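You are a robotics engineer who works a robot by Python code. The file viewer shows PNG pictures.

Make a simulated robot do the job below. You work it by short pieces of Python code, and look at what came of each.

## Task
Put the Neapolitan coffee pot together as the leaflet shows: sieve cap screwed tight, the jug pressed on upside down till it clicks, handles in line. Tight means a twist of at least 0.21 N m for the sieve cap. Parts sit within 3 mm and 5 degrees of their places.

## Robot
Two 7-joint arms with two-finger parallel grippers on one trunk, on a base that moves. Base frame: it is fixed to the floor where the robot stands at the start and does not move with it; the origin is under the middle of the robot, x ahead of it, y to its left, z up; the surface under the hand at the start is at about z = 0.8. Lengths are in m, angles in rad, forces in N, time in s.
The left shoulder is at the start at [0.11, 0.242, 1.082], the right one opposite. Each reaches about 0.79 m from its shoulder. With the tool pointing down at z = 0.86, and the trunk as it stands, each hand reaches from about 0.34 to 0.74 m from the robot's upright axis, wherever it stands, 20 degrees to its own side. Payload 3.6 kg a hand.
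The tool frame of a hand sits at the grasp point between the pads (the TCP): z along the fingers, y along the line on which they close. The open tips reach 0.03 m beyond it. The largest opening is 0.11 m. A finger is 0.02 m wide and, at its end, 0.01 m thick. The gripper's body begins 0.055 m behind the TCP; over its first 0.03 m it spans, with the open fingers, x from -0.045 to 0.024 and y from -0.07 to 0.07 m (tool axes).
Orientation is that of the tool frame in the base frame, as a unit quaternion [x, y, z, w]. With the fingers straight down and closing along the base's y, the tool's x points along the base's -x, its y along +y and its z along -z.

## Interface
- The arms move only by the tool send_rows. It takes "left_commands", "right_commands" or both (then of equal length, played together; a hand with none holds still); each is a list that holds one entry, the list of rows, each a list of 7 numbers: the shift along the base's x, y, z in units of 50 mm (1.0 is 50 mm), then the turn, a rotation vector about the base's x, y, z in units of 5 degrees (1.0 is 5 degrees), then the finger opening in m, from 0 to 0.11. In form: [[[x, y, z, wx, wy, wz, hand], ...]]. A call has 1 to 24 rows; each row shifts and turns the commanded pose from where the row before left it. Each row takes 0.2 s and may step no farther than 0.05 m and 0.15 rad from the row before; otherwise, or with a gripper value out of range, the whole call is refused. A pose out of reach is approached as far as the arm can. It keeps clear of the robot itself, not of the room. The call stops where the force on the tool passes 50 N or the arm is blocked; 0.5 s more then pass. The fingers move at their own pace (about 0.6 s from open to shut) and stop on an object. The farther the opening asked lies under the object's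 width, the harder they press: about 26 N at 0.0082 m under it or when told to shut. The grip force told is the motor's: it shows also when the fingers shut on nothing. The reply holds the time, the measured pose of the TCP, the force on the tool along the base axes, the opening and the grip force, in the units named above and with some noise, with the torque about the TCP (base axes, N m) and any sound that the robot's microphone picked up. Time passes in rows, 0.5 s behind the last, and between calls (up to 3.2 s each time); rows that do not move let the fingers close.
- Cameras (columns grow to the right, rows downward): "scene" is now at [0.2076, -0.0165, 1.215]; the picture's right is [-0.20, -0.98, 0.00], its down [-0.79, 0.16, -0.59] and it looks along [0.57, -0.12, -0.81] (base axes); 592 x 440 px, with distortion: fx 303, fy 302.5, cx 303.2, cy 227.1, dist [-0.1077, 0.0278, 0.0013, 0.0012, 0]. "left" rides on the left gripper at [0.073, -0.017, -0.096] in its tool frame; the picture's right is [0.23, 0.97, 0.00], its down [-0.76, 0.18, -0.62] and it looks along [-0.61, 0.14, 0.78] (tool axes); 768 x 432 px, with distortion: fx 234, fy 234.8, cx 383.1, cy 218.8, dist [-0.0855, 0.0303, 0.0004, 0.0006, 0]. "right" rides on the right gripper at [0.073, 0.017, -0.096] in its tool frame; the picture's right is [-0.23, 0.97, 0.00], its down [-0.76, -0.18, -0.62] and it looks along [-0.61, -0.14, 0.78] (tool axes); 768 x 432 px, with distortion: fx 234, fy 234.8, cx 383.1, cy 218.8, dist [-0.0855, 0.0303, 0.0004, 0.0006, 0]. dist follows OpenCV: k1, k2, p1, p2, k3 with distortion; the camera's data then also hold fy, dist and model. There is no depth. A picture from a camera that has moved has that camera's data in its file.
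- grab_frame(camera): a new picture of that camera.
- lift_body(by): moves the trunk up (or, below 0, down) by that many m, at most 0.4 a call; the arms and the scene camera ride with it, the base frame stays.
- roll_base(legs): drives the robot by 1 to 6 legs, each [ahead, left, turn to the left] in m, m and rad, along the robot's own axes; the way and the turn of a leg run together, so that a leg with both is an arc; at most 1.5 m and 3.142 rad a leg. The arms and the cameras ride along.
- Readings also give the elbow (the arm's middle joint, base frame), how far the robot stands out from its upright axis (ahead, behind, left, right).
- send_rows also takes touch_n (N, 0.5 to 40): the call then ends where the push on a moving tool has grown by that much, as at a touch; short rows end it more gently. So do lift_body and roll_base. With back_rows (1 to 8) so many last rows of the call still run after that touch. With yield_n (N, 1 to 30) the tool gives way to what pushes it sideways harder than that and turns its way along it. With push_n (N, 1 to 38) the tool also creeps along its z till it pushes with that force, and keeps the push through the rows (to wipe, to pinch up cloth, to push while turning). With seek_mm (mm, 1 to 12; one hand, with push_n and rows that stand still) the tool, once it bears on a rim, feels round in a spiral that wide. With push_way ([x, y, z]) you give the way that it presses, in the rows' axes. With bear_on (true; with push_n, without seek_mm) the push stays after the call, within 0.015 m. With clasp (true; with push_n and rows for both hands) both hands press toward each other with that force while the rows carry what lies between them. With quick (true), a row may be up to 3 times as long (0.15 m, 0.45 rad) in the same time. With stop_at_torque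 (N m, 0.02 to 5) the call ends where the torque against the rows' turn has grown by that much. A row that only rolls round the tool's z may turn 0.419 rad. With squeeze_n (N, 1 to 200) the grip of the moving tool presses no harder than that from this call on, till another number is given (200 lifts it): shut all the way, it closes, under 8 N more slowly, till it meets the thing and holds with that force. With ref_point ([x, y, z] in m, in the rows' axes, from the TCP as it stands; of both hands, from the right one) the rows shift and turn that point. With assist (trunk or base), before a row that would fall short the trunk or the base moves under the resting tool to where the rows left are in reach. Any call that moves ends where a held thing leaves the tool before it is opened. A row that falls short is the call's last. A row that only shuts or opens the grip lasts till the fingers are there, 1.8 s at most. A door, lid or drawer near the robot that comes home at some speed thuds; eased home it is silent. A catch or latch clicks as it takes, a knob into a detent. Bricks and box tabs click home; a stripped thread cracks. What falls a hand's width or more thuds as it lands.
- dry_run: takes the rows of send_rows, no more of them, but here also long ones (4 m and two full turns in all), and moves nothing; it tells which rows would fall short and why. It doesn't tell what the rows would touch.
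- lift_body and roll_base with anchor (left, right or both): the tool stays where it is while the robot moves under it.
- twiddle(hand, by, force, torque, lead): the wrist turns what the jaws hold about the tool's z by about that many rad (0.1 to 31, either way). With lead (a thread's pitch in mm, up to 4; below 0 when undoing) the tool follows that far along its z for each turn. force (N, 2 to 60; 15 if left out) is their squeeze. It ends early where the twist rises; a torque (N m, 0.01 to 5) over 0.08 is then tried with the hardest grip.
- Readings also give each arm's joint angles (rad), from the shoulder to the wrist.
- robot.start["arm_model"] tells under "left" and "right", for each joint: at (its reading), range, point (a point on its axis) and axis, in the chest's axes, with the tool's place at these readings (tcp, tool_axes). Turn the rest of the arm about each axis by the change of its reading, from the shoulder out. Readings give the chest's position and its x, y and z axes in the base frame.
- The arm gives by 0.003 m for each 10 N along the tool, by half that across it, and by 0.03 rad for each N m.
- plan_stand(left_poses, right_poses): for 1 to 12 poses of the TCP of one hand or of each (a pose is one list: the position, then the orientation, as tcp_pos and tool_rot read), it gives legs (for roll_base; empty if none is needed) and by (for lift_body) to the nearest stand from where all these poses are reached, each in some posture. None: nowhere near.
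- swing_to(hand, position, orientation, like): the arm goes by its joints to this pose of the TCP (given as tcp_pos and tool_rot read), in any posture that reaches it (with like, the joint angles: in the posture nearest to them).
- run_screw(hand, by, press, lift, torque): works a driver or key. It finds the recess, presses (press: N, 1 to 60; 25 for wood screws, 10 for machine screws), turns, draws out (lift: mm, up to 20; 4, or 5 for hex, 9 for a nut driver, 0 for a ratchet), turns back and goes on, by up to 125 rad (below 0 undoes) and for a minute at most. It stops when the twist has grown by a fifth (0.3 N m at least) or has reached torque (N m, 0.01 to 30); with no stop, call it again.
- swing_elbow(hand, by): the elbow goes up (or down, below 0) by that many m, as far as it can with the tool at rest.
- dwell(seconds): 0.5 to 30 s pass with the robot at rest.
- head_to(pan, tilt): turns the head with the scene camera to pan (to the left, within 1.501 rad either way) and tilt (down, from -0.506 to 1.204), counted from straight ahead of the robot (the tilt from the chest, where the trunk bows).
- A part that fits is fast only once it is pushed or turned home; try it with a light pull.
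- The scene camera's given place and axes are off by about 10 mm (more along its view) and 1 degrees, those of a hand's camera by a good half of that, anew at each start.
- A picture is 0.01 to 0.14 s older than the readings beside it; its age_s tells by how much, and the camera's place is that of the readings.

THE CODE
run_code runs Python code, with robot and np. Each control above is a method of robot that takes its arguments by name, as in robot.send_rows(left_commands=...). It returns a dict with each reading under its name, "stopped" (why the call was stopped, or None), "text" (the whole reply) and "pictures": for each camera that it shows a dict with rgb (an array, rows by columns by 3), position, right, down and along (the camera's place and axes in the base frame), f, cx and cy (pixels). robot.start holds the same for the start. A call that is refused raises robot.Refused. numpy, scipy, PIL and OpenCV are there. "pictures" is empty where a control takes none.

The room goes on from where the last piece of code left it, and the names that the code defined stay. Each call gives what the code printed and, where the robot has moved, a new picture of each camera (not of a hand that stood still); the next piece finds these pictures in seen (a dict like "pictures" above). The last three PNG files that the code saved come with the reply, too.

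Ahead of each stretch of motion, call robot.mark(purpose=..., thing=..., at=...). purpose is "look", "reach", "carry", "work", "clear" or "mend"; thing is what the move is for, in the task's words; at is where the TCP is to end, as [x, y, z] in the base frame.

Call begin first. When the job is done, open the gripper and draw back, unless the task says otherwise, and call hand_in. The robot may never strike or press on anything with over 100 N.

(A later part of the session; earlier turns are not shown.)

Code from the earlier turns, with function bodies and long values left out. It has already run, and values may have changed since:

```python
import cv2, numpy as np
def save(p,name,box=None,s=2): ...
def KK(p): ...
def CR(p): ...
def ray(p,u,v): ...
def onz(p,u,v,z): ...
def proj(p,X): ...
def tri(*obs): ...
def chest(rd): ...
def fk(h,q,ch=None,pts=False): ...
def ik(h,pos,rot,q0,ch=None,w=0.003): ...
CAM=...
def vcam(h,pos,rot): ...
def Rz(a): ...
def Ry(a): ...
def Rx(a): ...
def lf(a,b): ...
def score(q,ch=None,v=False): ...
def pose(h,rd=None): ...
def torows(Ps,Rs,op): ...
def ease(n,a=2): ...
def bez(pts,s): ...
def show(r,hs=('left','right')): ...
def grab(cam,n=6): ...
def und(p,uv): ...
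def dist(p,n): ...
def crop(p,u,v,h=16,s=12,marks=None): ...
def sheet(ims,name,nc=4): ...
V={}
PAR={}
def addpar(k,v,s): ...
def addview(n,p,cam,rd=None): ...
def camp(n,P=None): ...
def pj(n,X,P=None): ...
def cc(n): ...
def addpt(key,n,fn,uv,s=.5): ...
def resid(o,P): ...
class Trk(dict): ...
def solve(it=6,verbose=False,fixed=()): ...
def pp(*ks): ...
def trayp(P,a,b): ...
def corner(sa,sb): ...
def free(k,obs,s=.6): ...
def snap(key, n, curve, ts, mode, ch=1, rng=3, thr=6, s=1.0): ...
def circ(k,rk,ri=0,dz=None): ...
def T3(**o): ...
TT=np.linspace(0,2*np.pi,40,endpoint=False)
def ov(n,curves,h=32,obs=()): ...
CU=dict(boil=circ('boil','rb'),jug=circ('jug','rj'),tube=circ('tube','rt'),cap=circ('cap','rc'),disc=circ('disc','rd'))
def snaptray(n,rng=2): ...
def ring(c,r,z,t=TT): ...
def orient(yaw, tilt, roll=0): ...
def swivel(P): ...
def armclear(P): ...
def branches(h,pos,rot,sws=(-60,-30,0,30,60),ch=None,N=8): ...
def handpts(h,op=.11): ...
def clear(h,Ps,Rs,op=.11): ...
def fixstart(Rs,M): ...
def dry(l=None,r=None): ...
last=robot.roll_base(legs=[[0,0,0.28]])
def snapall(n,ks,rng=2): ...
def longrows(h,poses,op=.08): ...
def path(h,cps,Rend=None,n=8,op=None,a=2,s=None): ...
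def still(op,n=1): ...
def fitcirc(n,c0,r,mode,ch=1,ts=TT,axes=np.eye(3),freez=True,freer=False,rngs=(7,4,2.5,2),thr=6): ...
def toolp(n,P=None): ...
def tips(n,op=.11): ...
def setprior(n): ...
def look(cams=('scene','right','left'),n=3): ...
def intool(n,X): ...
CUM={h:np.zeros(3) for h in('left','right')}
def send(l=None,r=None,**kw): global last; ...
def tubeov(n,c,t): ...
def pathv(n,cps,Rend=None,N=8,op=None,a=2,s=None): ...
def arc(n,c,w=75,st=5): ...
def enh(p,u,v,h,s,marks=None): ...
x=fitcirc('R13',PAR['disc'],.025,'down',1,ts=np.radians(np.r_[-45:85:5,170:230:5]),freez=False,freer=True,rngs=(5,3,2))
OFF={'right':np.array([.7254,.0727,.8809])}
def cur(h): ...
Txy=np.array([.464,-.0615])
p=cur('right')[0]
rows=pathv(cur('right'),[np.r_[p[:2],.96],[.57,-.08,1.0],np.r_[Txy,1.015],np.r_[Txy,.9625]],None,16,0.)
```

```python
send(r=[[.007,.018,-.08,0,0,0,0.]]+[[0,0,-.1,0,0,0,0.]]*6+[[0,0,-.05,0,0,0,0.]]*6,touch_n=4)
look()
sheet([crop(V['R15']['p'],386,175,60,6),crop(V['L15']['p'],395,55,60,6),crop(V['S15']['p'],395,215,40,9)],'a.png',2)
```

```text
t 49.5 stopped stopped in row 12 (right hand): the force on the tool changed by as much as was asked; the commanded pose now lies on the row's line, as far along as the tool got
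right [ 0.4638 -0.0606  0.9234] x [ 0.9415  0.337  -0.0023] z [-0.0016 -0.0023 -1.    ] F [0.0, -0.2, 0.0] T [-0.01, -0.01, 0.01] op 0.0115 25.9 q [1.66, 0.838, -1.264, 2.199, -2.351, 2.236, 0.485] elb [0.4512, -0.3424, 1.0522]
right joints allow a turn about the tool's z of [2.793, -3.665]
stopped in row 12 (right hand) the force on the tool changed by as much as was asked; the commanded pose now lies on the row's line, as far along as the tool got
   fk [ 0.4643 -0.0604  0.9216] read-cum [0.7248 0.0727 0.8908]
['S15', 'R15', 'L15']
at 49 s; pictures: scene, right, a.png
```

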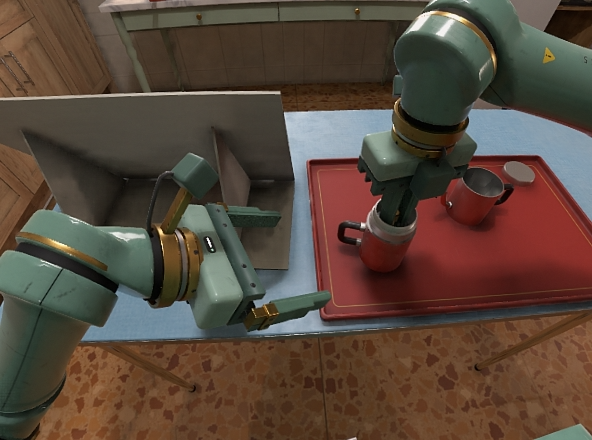

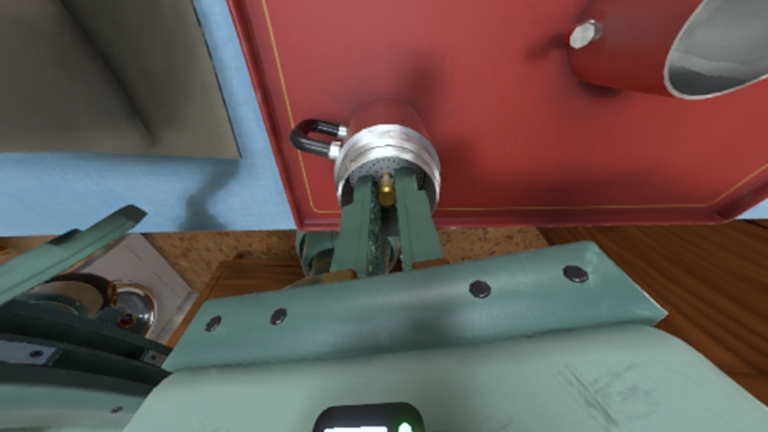

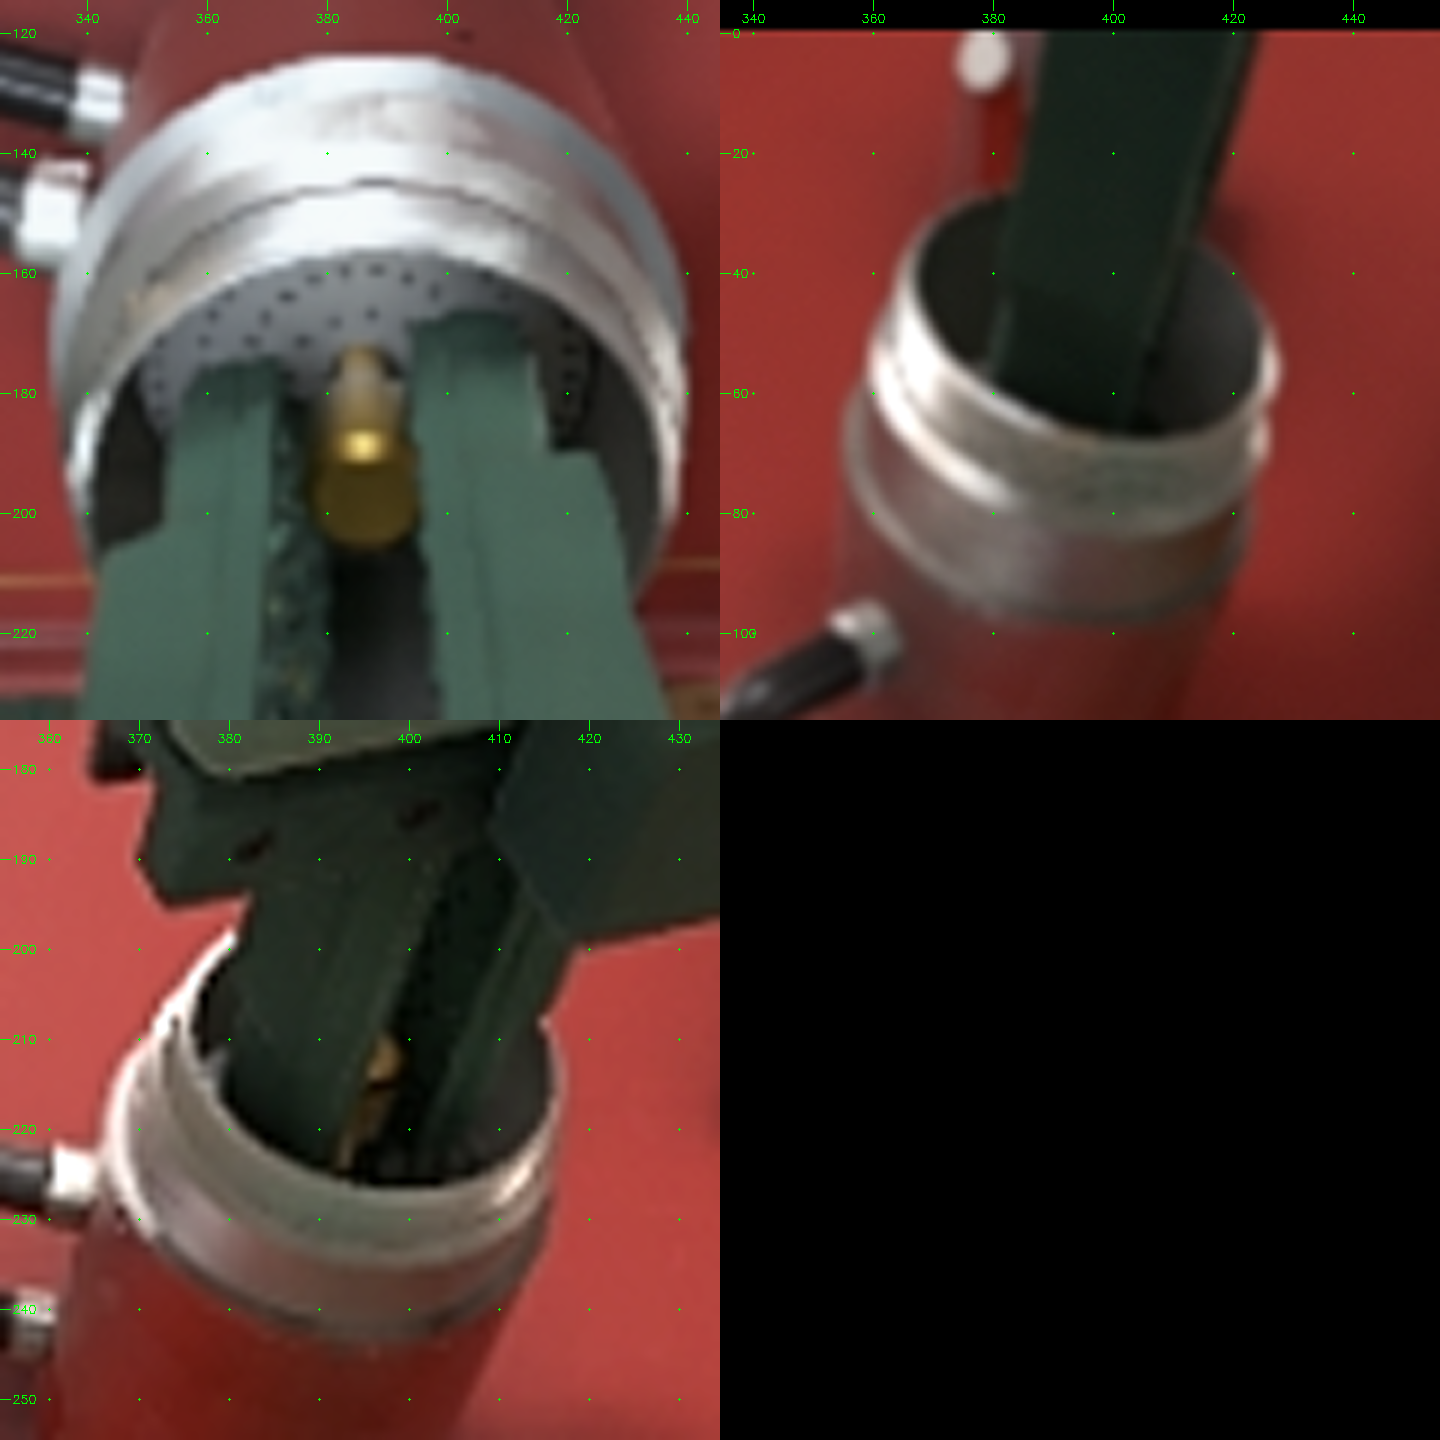

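```python
OFF['right'][2]=.8898
OFF['left']=toolp('L14')[0]-CUM['left'];print(OFF['left'],[toolp(n)[0] for n in('L4','L6','L9','L12')])
PL=fk('left',last['left_joint angles'],pts=True)[2]
im=V['S15']['p']['rgb'].copy()
for X in(PL[5],PL[4],PL[6],PL[3]):
    u=pj('S15',X)[0];d=np.linalg.norm(X-camp('S15')[0]);cv2.circle(im,tuple(u.astype(int)),3,(255,0,0),-1)
w=PL[5]-camp('S15')[0];w/=np.linalg.norm(w);a=np.cross(w,[0,0,1]);a/=np.linalg.norm(a);b=np.cross(w,a)
for u in pj('S15',PL[5]+.055*(np.outer(np.cos(TT),a)+np.outer(np.sin(TT),b))): cv2.circle(im,tuple(u.astype(int)),1,(255,255,0),-1)
p,M=toolp('L14');Mc=M@CAM['left'][1];o=p+M@CAM['left'][0]
for sx in(-1,1):
    for sy in(-1,1):
        for z in(0,-.025): cv2.circle(im,tuple(pj('S15',o+Mc@[sx*.015,sy*.015,z])[0].astype(int)),1,(255,0,255),-1)
save(im,'a.png',(0,120,440,440),3)
print('boss',T3(R14=(341,128),L14=(359,100.5),S14=(362.5,225.5)),'corner',T3(R14=(310,119),L14=(338,111),S14=(343,223)))
```

```text
[0.3753 0.0808 0.9248] [array([0.3752, 0.0808, 0.9254]), array([0.3753, 0.0809, 0.9247]), array([0.3753, 0.0809, 0.9249]), array([0.3754, 0.0809, 0.9253])]
boss (array([ 0.4718, -0.0254,  0.8637]), [0.0008, 0.0009, 0.0002]) corner (array([0.4761, 0.0006, 0.8628]), [0.001, 0.0021, 0.0022])
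at 49 s; pictures: a.png
```

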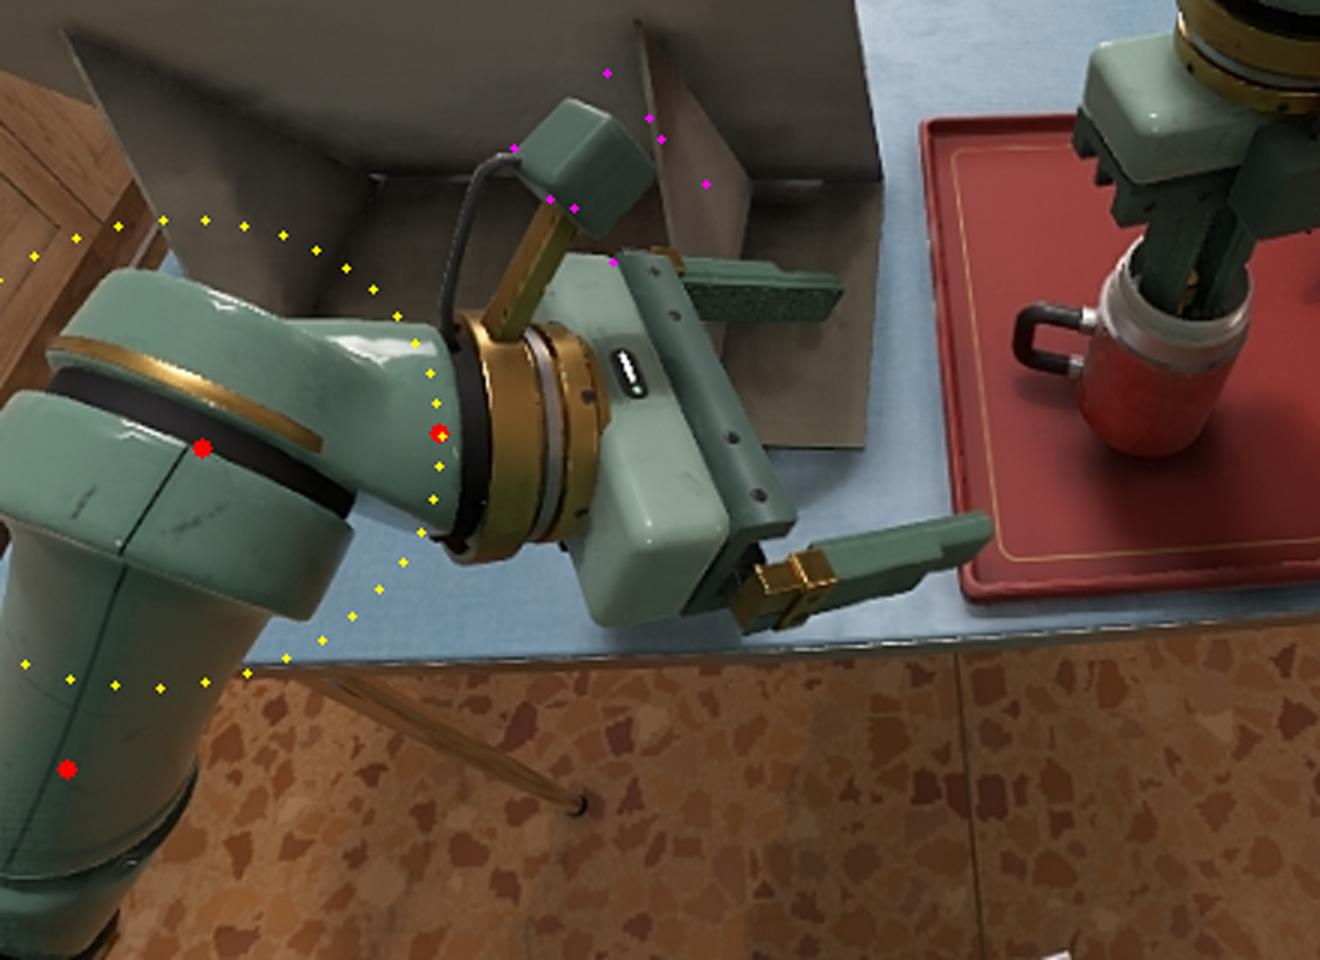

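```python
robot.mark(purpose='clear',thing='disc with brass knob',at=[.466,-.065,.96])
send(r=still(.019))
cxy=PAR['cap'][:2].copy();Gc=orient(25,0);Txy=PAR['T'][:2].copy()
rr=pathv(cur('right'),[np.r_[Txy,1.04],[.49,-.10,.98],[.63,-.29,1.0],np.r_[cxy,.98],np.r_[cxy,.868]],Gc,22,[.019]*5+[.03,.045,.06,.075]+[.084]*13,3)
print(np.c_[np.array(path.Ps),np.linalg.norm(np.array(path.Ps)[:,:2]-Txy,axis=1),np.linalg.norm(np.array(path.Ps)[:,:2]-PAR['jug'][:2],axis=1)].round(3))
Gh=orient(-48,84);hold=np.r_[Txy,.883]-.012*Gh[:,2];preh=hold-.055*Gh[:,2]
rl=still(.11,7)+pathv(cur('left'),[preh-.05*Gh[:,2]+[.01,.01,0],preh],Gh,15,[.11]*8+[.095]*7,3)
print(clear('left',path.Ps,path.Rs),hold,preh)
dry(l=rl+torows([preh,(preh+hold)/2,hold],[Gh]*3,.095),r=rr+still(.084,2))
branches('left',hold,Gh,(-75,-60,-45));branches('left',preh,Gh,(-75,-60,-45))
```

```text
t 50.1 stopped None
right [ 0.4639 -0.0605  0.9232] x [ 0.9408  0.3389 -0.0043] z [-0.0036 -0.0027 -1.    ] F [0.4, 0.2, 0.3] T [-0.01, 0.02, 0.0] op 0.0193 0.0 q [1.66, 0.838, -1.264, 2.197, -2.351, 2.236, 0.485] elb [0.4523, -0.3412, 1.0495]
left_mean force [-0.08, 0.16, 0.41]
right_mean force [-0.3, 0.0, 0.1]
right joints allow a turn about the tool's z of [2.793, -3.665]
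   fk [ 0.4648 -0.0605  0.9216] read-cum [0.7249 0.0728 0.8906]
[[ 0.464 -0.061  0.922  0.001  0.188]
 [ 0.464 -0.061  0.93   0.001  0.188]
 [ 0.465 -0.061  0.943  0.001  0.187]
 [ 0.466 -0.064  0.959  0.003  0.184]
 [ 0.47  -0.07   0.974  0.01   0.177]
 [ 0.477 -0.079  0.984  0.022  0.166]
 [ 0.486 -0.092  0.991  0.038  0.15 ]
 [ 0.498 -0.109  0.994  0.058  0.129]
 [ 0.512 -0.128  0.995  0.082  0.105]
 [ 0.527 -0.151  0.995  0.11   0.078]
 [ 0.545 -0.175  0.993  0.139  0.049]
 [ 0.562 -0.2    0.99   0.17   0.02 ]
 [ 0.58  -0.226  0.987  0.202  0.018]
 [ 0.598 -0.252  0.982  0.233  0.047]
 [ 0.615 -0.276  0.975  0.262  0.076]
 [ 0.63  -0.298  0.967  0.289  0.102]
 [ 0.643 -0.317  0.957  0.312  0.125]
 [ 0.653 -0.333  0.943  0.331  0.144]
 [ 0.661 -0.346  0.927  0.346  0.159]
 [ 0.666 -0.354  0.907  0.355  0.168]
 [ 0.668 -0.357  0.889  0.359  0.172]
 [ 0.669 -0.358  0.875  0.36   0.173]
 [ 0.669 -0.358  0.868  0.36   0.173]]
[0.063 0.063 0.063 0.065 0.066 0.066 0.063 0.061 0.061 0.062 0.065 0.067 0.068 0.07  0.072 0.073] [ 0.4562 -0.0524  0.8843] [ 0.4196 -0.0117  0.89  ]
max step 0.027500000000000014 0.041931402793815235
max step 0.03174820826706676 0.004773163235285768
every row is in reach
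  sw -75 [ 0.53  0.01 -0.97  1.96  0.52 -0.74 -3.  ] lim elb [0.14 0.27 0.78] clear 0.201
  sw -75 [ 0.53  0.01 -0.97  1.96 -3.    0.74 -0.24] lim elb [0.14 0.27 0.78] clear 0.201
  sw -60 [ 0.71  0.12 -1.13  1.96  0.32 -0.67 -2.64] OK  elb [0.18 0.31 0.8 ] clear 0.201
  sw -60 [ 0.71  0.12 -1.13  1.96  3.12  0.67  0.16] lim elb [0.18 0.31 0.8 ] clear 0.201
  sw -45 [ 0.91  0.19 -1.32  1.96  0.1  -0.66 -2.22] OK  elb [0.22 0.35 0.84] clear 0.201
  sw -45 [ 0.91  0.19 -1.32  1.96  2.9   0.66  0.58] lim elb [0.22 0.35 0.84] clear 0.201
  sw -75 [ 0.44  0.14 -0.92  2.16  0.58 -0.8  -3.02] lim elb [0.1  0.3  0.78] clear 0.229
  sw -75 [ 0.44  0.14 -0.92  2.16 -2.98  0.8  -0.3 ] lim elb [0.1  0.3  0.78] clear 0.229
  sw -60 [ 0.63  0.26 -1.09  2.16  0.37 -0.72 -2.67] OK  elb [0.14 0.35 0.8 ] clear 0.229
  sw -60 [ 0.63  0.26 -1.09  2.16  3.14  0.72  0.1 ] lim elb [0.14 0.35 0.8 ] clear 0.229
  sw -45 [ 0.84  0.34 -1.29  2.16  0.13 -0.7  -2.26] OK  elb [0.19 0.39 0.83] clear 0.229
  sw -45 [ 0.84  0.34 -1.29  2.16  2.91  0.7   0.52] lim elb [0.19 0.39 0.83] clear 0.229
at 50 s; pictures: scene, right
```

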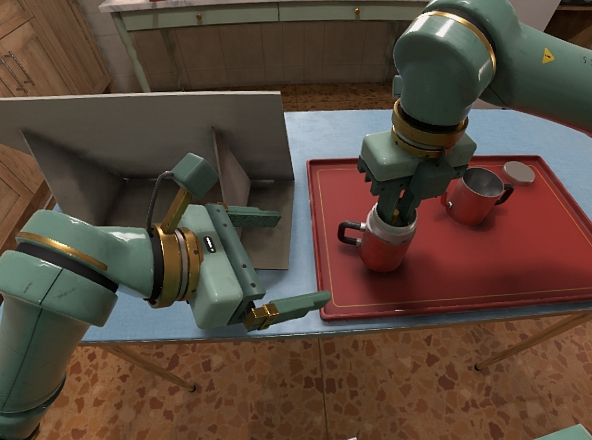

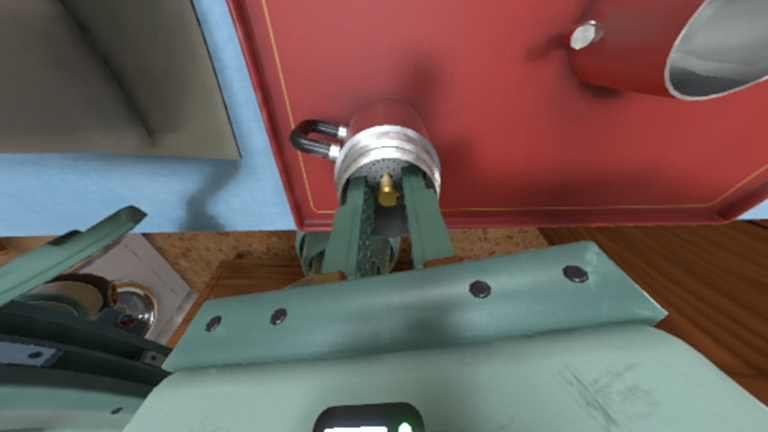

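```python
robot.mark(purpose='reach',thing='sieve cap',at=[float(cxy[0]),float(cxy[1]),.838])
send(l=rl,r=rr);look()
```

```text
t 54.9 stopped None
left [ 0.418  -0.011   0.8892] x [ 0.0673 -0.0747  0.9949] z [ 0.6675 -0.7378 -0.1005] F [-0.1, 0.3, -0.4] T [0.0, 0.04, -0.02] op 0.095 0.1 q [0.548, 0.215, -1.025, 2.164, 0.442, -0.738, -2.806] elb [0.1267, 0.3349, 0.7882]
right [ 0.6678 -0.3564  0.8679] x [0.905  0.4255 0.0028] z [ 0.0011  0.0043 -1.    ] F [0.8, 0.7, -0.3] T [0.0, -0.01, -0.01] op 0.0839 0.0 q [1.709, 1.189, -1.473, 1.257, -2.206, 1.876, -0.686] elb [0.3885, -0.4296, 1.0655]
left joints allow a turn about the tool's z of [2.967, -1.396]
right joints allow a turn about the tool's z of [4.014, -2.269]
   fk [ 0.4189 -0.0121  0.889 ] read-cum [0.3737 0.0815 0.924 ]
   fk [ 0.6688 -0.358   0.8672] read-cum [0.7244 0.0744 0.8897]
['S16', 'R16', 'L16']
at 55 s; pictures: scene, right, left
```

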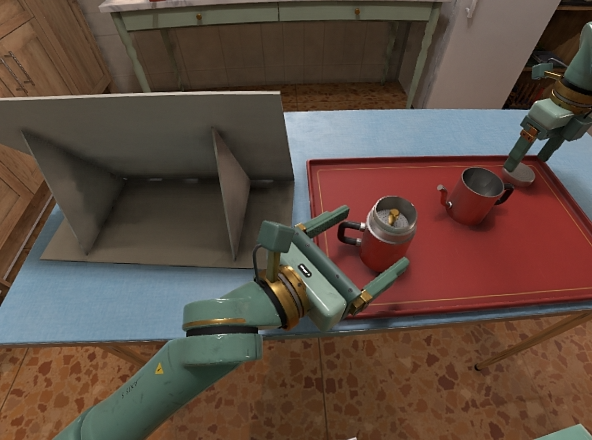

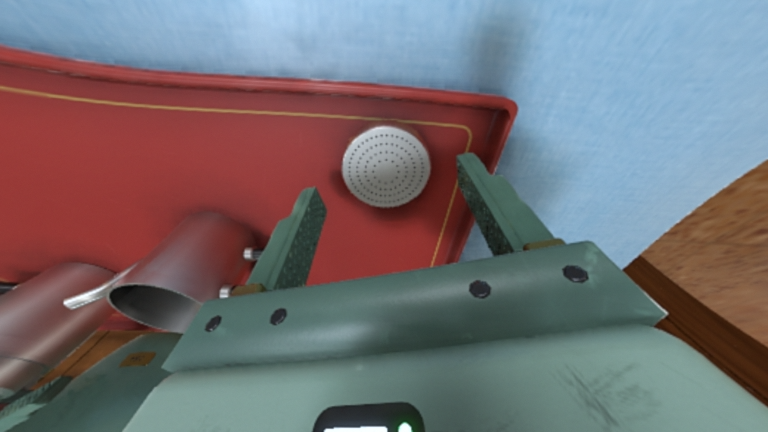

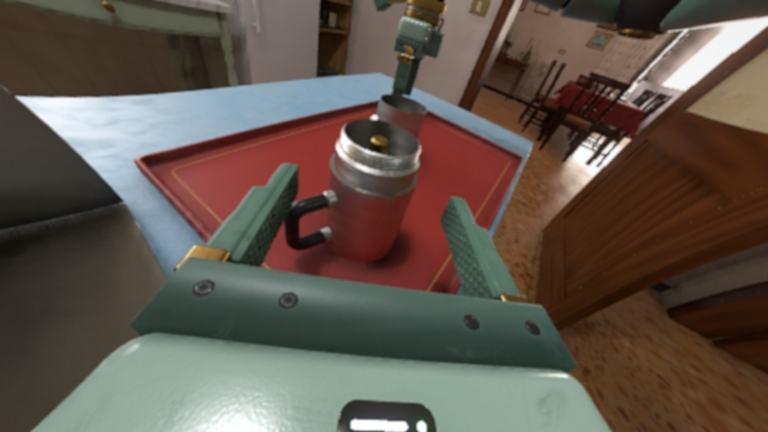

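```python
for it in range(3):
    for n in('S16','R16','L16'): snaptray(n)
    snap('cap','R16',CU['cap'],TT,'down',1,3)
    for n in('S16','L16'): snap('T',n,CU['T'],arc(n,PAR['T'],100),'up',0,2)
    solve(2)
solve(1,['S16','R16','L16']);pp('T','cap','rc','tray','m_left','m_right');print(intool('R16',PAR['cap']),toolp('R16')[0],cur('right')[0],toolp('L16')[0],cur('left')[0],intool('L16',np.r_[PAR['T'][:2],.883]))
print('knob',T3(S16=(394.5,212.5),L16=(379,140.5)))
c=PAR['T'];t=arc('L16',c,90,15)
U=np.vstack([pj('L16',ring(c,r,z,t)) for r,z in[(.034,.8799),(.034,.8835),(.0305,.8975),(.0261,c[2])]])
sheet([crop(V['R16']['p'],386,166,60,6,pj('R16',CU['cap'](PAR,TT))),crop(V['S16']['p'],392,222,40,9),crop(V['L16']['p'],372,170,60,6),crop(V['L16']['p'],372,170,60,6,U)],'a.png',2)
```

```text
{(('s', 0), 'S16'): 0.13, (('s', 1), 'S16'): 0.19, (('s', 2), 'S16'): 0.04, (('s', 3), 'S16'): 0.18, (('s', 0), 'R16'): 0.21, (('s', 2), 'R16'): 0.14, (('s', 0), 'L16'): 0.11, (('s', 1), 'L16'): 0.21, (('s', 2), 'L16'): 0.16, (('s', 3), 'L16'): 0.21, ('cap', 'R16'): 0.34, ('T', 'S16'): 0.51, ('T', 'L16'): 0.37, (('s', 1), 'R16'): 0.13}
T [ 0.4641 -0.0613  0.909 ] +- [0.0004 0.0004 0.0006]
cap [ 0.6677 -0.3574  0.8181] +- [0.0005 0.0006 0.0006]
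rc [ 0.0302 -0.01  ] +- [0.0001 0.01  ]
tray [ 0.5382 -0.1996  0.8052  0.1263  0.1393  0.2294  0.0081] +- [0.0003 0.0004 0.0006 0.001  0.0002 0.0003 0.0008]
m_left [ 0.0049 -0.003  -0.0035  0.004   0.0033  0.0043] +- [0.0002 0.0004 0.0006 0.0009 0.0007 0.001 ]
m_right [-0.0019  0.0009  0.0025 -0.0003 -0.0005  0.0084] +- [0.0002 0.0004 0.0006 0.0014 0.001  0.0009]
[-0.0013 -0.0004  0.0503] [ 0.6691 -0.3574  0.8684] [ 0.6688 -0.3581  0.868 ] [ 0.4188 -0.0123  0.8897] [ 0.4196 -0.0117  0.89  ] [ 0.0001 -0.0007  0.0671]
knob (array([ 0.4651, -0.0606,  0.9043]), [0.0002, 0.0002])
at 55 s; pictures: a.png
```

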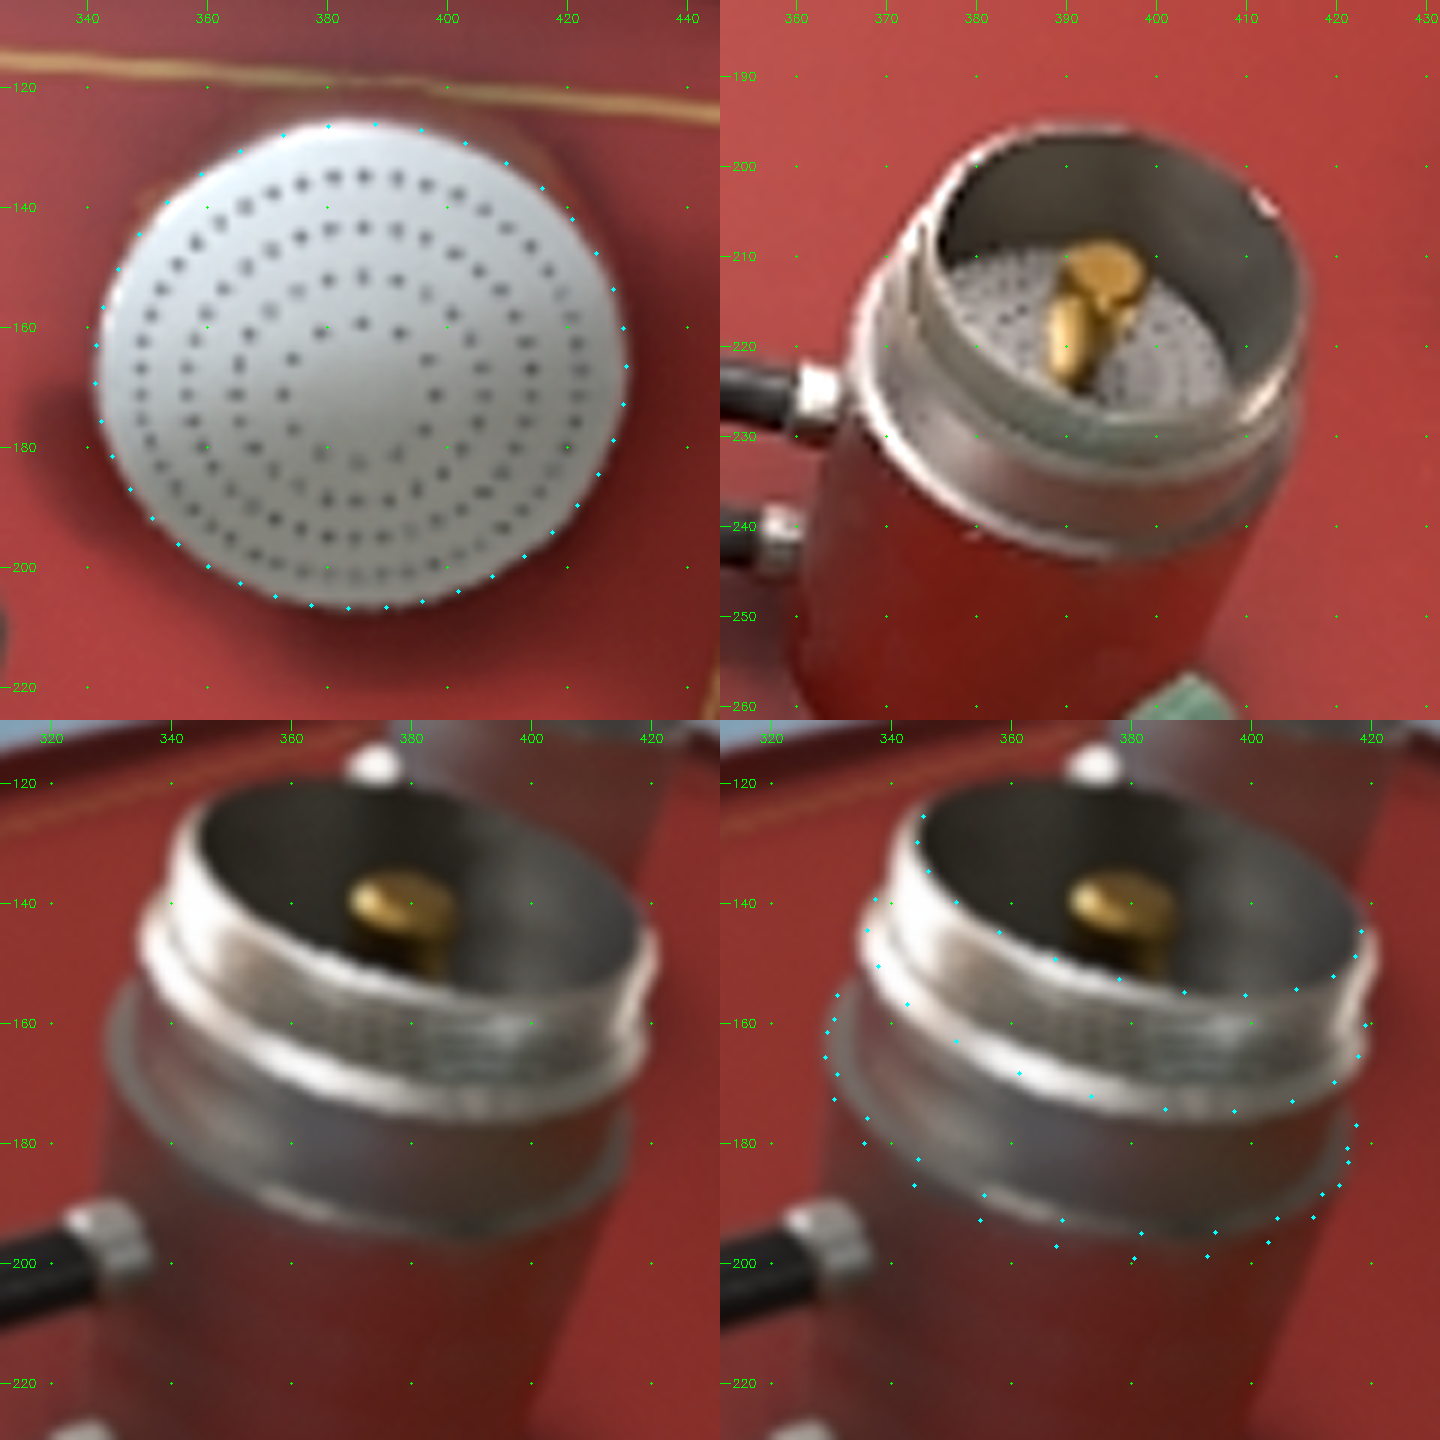

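```python
hold=np.r_[PAR['T'][:2],.8835]-.012*Gh[:,2]
rl=pathv('L16',[hold],None,6,.088)+still(.088)
rr=pathv('R16',[np.r_[PAR['cap'][:2],.85],np.r_[PAR['cap'][:2],.8372]],None,6,.078)+still(.078)
send(l=rl,r=rr)
if not last['stopped']:
    send(l=still(.05),r=still(.045));look()
    x=fitcirc('R17',PAR['cap'],.0302,'down',1,ts=np.radians(np.r_[-35:85:5,150:265:5]),freez=True,rngs=(5,3,2));print(intool('R17',x[:3]),toolp('R17')[0])
```

```text
t 56.6 stopped None
left [ 0.4583 -0.0514  0.885 ] x [ 0.0673 -0.0747  0.9949] z [ 0.6675 -0.7378 -0.1005] F [-0.3, -0.9, -0.4] T [0.02, -0.01, 0.03] op 0.0879 0.1 q [0.726, 0.122, -1.145, 1.962, 0.3, -0.663, -2.609] elb [0.1818, 0.3164, 0.8078]
right [ 0.6671 -0.359   0.8366] x [0.905  0.4255 0.0009] z [-0.0009  0.0039 -1.    ] F [-0.4, 0.2, -0.2] T [0.04, 0.0, 0.01] op 0.0777 0.1 q [1.628, 1.182, -1.463, 1.244, -2.169, 1.782, -0.648] elb [0.3873, -0.4307, 1.0525]
left joints allow a turn about the tool's z of [2.967, -1.396]
right joints allow a turn about the tool's z of [3.84, -2.443]
   fk [ 0.4573 -0.0523  0.8854] read-cum [0.3766 0.0813 0.9248]
   fk [ 0.6673 -0.3592  0.8356] read-cum [0.7251 0.0718 0.8896]
t 57.2 stopped None
left [ 0.4574 -0.0523  0.8852] x [ 0.0667 -0.076   0.9949] z [ 0.6665 -0.7386 -0.1011] F [-0.3, 0.4, 1.9] T [0.05, 0.05, 0.01] op 0.0669 26.0 q [0.726, 0.122, -1.145, 1.963, 0.3, -0.667, -2.609] elb [0.1783, 0.3156, 0.8069]
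right [ 0.6676 -0.3591  0.8362] x [0.9058 0.4237 0.0009] z [-0.0009  0.0039 -1.    ] F [0.1, -1.0, 0.6] T [-0.02, -0.05, 0.03] op 0.0608 25.5 q [1.628, 1.178, -1.463, 1.241, -2.169, 1.78, -0.648] elb [0.3869, -0.4267, 1.0542]
left_mean force [-0.17, -0.07, 0.05]
right_mean force [-0.32, -0.2, 0.58]
left joints allow a turn about the tool's z of [2.967, -1.396]
right joints allow a turn about the tool's z of [3.84, -2.443]
   fk [ 0.4572 -0.052   0.8852] read-cum [0.3757 0.0804 0.925 ]
   fk [ 0.6683 -0.3579  0.8354] read-cum [0.7256 0.0717 0.8892]
['S17', 'R17', 'L17']
R17 fit [ 0.6667 -0.3597  0.8171  0.0302] n 47 med 0.18
[-0.0009 -0.      0.019 ] [ 0.6676 -0.3593  0.8361]
at 57 s; pictures: scene, right, left
```

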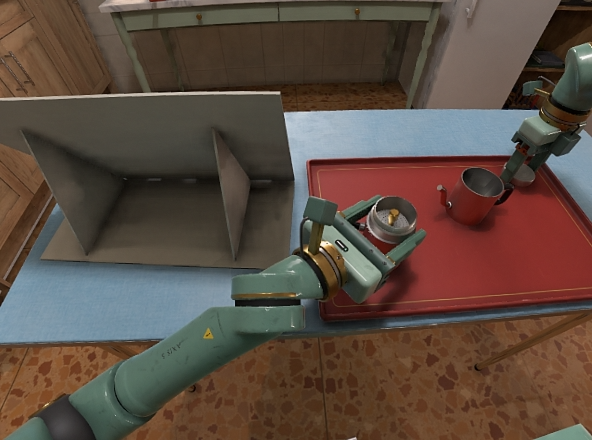

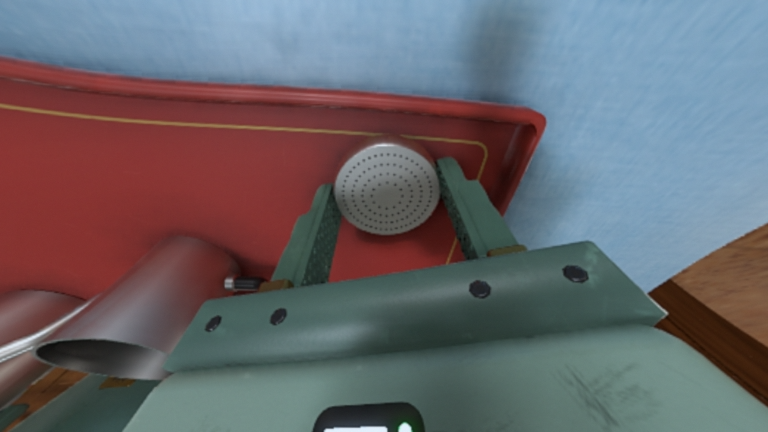

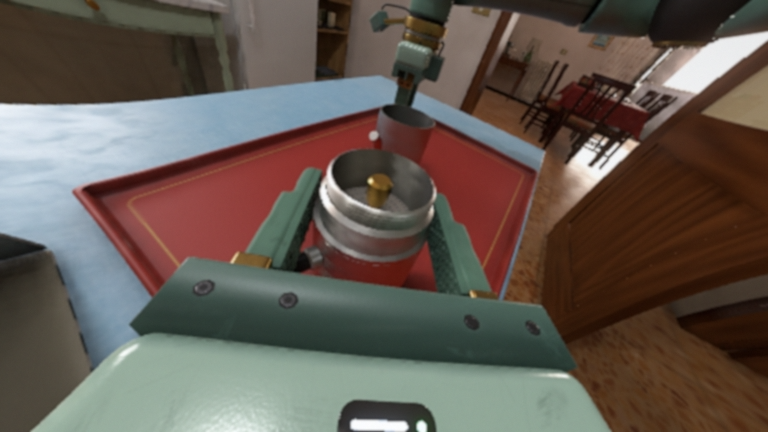

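```python
robot.mark(purpose='carry',thing='sieve cap',at=[.464,-.061,.932])
p,M=cur('right');Txy=PAR['T'][:2].copy()
s=ease(24,3);s1=ease(24,1)
e=Txy+.0009*np.array([np.cos(np.radians(205)),np.sin(np.radians(205))])
Ps=[bez([p,np.r_[p[:2],.97],[.63,-.30,1.0],np.r_[e+[.01,-.02],.98],np.r_[e,1.01],np.r_[e,.948]],t) for t in s];Rs=[Rz(180*t)@M for t in s1]
print(np.c_[np.array(Ps),np.linalg.norm(np.array(Ps)[:,:2]-PAR['jug'][:2],axis=1)].round(3))
rows=torows(Ps,Rs,.045);d=robot.dry_run(right_commands=[rows])['text'];print(d)
if 'every row' in d:
    send(r=rows);look()
    sheet([crop(V['R18']['p'],386,175,72,5),crop(V['L18']['p'],378,175,90,4),crop(V['S18']['p'],395,215,40,9)],'a.png',2)
```

```text
[[ 0.667 -0.358  0.837  0.173]
 [ 0.667 -0.358  0.845  0.173]
 [ 0.667 -0.357  0.859  0.172]
 [ 0.665 -0.355  0.879  0.169]
 [ 0.661 -0.349  0.902  0.162]
 [ 0.654 -0.339  0.922  0.15 ]
 [ 0.645 -0.326  0.938  0.134]
 [ 0.634 -0.31   0.951  0.114]
 [ 0.621 -0.29   0.961  0.091]
 [ 0.606 -0.269  0.969  0.065]
 [ 0.59  -0.246  0.976  0.038]
 [ 0.574 -0.222  0.98   0.011]
 [ 0.557 -0.198  0.984  0.023]
 [ 0.54  -0.174  0.986  0.051]
 [ 0.524 -0.151  0.988  0.079]
 [ 0.51  -0.131  0.988  0.104]
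 [ 0.497 -0.112  0.988  0.127]
 [ 0.486 -0.096  0.986  0.146]
 [ 0.477 -0.083  0.984  0.161]
 [ 0.471 -0.074  0.98   0.173]
 [ 0.467 -0.067  0.974  0.181]
 [ 0.464 -0.063  0.966  0.185]
 [ 0.463 -0.062  0.958  0.187]
 [ 0.463 -0.062  0.952  0.187]
 [ 0.463 -0.062  0.948  0.187]]
every row is in reach
t 62.4 stopped None
right [ 0.4627 -0.0621  0.946 ] x [-0.905  -0.4255 -0.    ] z [ 0.  0. -1.] F [0.4, -0.2, -0.7] T [-0.01, -0.04, 0.03] op 0.0608 26.2 q [2.012, 0.871, -1.587, 2.196, -2.037, 1.958, -2.613] elb [0.4464, -0.3512, 1.1197]
right joints allow a turn about the tool's z of [6.109, -0.349]
   fk [ 0.4627 -0.063   0.945 ] read-cum [0.7248 0.0723 0.8878]
['S18', 'R18', 'L18']
at 62 s; pictures: scene, right, a.png
```

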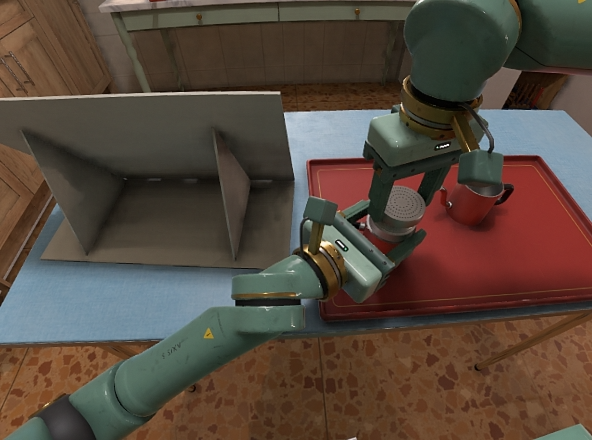

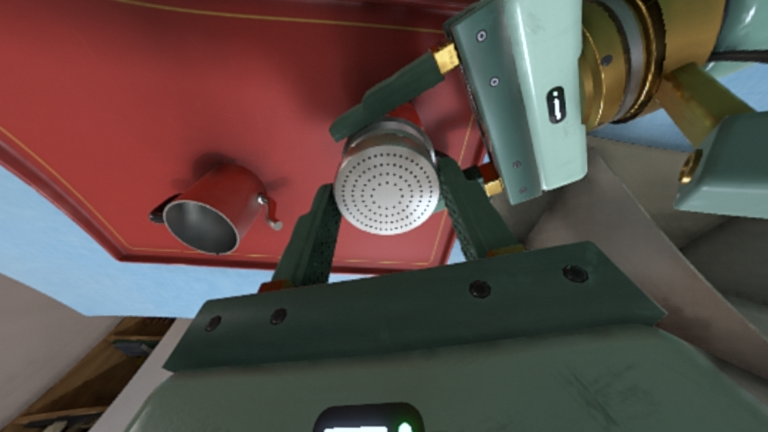

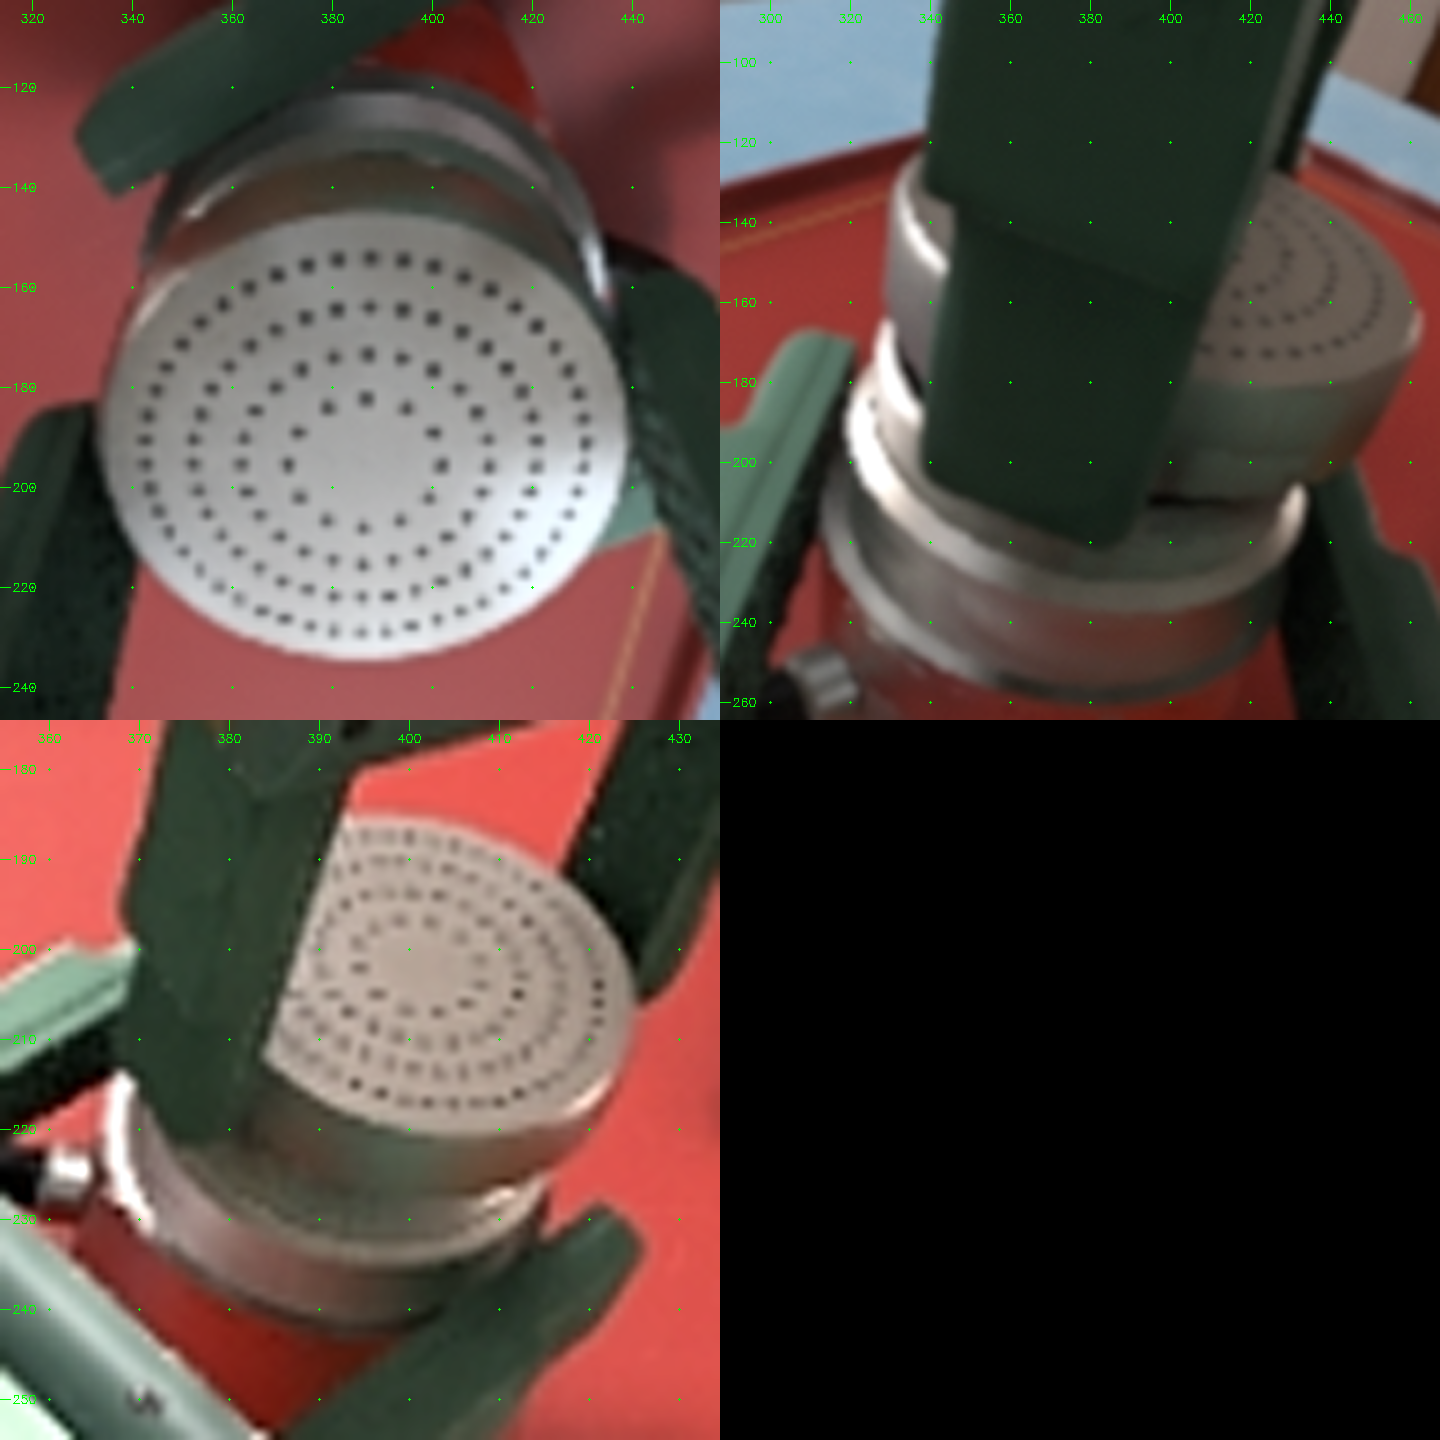

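```python
addpar('T2',PAR['T'],[.003,.003,.0005]);CU['T2']=circ('T2','rT');addpar('rcol',[.0305,-.0125],.002);CU['col']=circ('T2','rcol',0,1)
addpar('cap2',[.4635,-.0625,.927],.01);CU['cap2']=circ('cap2','rc')
rad=np.radians
for it in range(4):
    for n in('S17','L17','S18','R18','L18'): snaptray(n)
    for n in('S17','L17'): snap('T2',n,CU['T2'],arc(n,PAR['T'],90),'up',0,3);snap('col',n,CU['col'],arc(n,PAR['T'],70),'down',1,3)
    snap('col','S18',CU['col'],rad(np.r_[140:230:5]),'down',1,2);snap('col','L18',CU['col'],arc('L18',PAR['T'],60),'down',1,3);snap('col','R18',CU['col'],rad(np.r_[200:255:5]),'down',1,2.5)
    snap('cap2','R18',CU['cap2'],rad(np.r_[-45:100:5,145:265:5]),'down',1,3);snap('cap2','S18',CU['cap2'],rad(np.r_[140:365:6]),'down',1,2.5);snap('cap2','L18',CU['cap2'],rad(np.r_[150:275:4,50:80:5]),'down',1,4)
    solve(2)
solve(1,['S17','L17','S18','R18','L18']);pp('T','T2','rcol','cap2','rc');print(PAR['cap2']-PAR['T2'],intool('R18',PAR['cap2']),toolp('R18'),cur('right')[0],fk('right',last['right_joint angles'])[1][:,2])
sheet([crop(V[n]['p'],*c,np.vstack([pj(n,CU['cap2'](PAR,TT)),pj(n,CU['col'](PAR,arc(n,PAR['T'],80,10)))])) for n,c in[('R18',(386,175,72,5)),('L18',(378,175,90,4)),('S18',(395,215,40,9)),('L17',(378,195,90,4))]],'a.png',2)
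```

```text
{(('s', 0), 'S17'): 0.13, (('s', 1), 'S17'): 0.24, (('s', 2), 'S17'): 0.04, (('s', 3), 'S17'): 0.19, (('s', 0), 'L17'): 0.13, (('s', 1), 'L17'): 0.16, (('s', 2), 'L17'): 0.18, (('s', 3), 'L17'): 0.31, (('s', 0), 'S18'): 0.15, (('s', 1), 'S18'): 0.18, (('s', 2), 'S18'): 0.04, (('s', 3), 'S18'): 0.12, (('s', 0), 'R18'): 0.54, (('s', 1), 'R18'): 0.46, (('s', 2), 'R18'): 0.11, (('s', 3), 'R18'): 0.39, (('s', 0), 'L18'): 0.19, (('s', 1), 'L18'): 0.16, (('s', 2), 'L18'): 0.39, (('s', 3), 'L18'): 0.36, ('T2', 'S17'): 1.04, ('col', 'S17'): 0.95, ('T2', 'L17'): 0.24, ('col', 'L17'): 0.21, ('col', 'S18'): 0.22, ('col', 'L18'): 0.15, ('col', 'R18'): 0.44, ('cap2', 'R18'): 0.48, ('cap2', 'S18'): 0.29, ('cap2', 'L18'): 0.81}
T [ 0.4642 -0.0613  0.9091] +- [0.0003 0.0004 0.0005]
T2 [ 0.4645 -0.0609  0.909 ] +- [0.0004 0.0004 0.0004]
rcol [ 0.0312 -0.0118] +- [0.0002 0.0003]
cap2 [ 0.4628 -0.063   0.928 ] +- [0.0004 0.0004 0.0004]
rc [ 0.0301 -0.01  ] +- [0.0001 0.01  ]
[-0.0017 -0.0021  0.019 ] [-0.0005 -0.0001  0.0182] (array([ 0.4623, -0.0631,  0.9463]), array([[-0.9056, -0.4241, -0.0013],
       [-0.4241,  0.9056, -0.0004],
       [ 0.0013,  0.0001, -1.    ]])) [ 0.4633 -0.0617  0.948 ] [-0.0023 -0.0009 -1.    ]
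at 62 s; pictures: a.png
```

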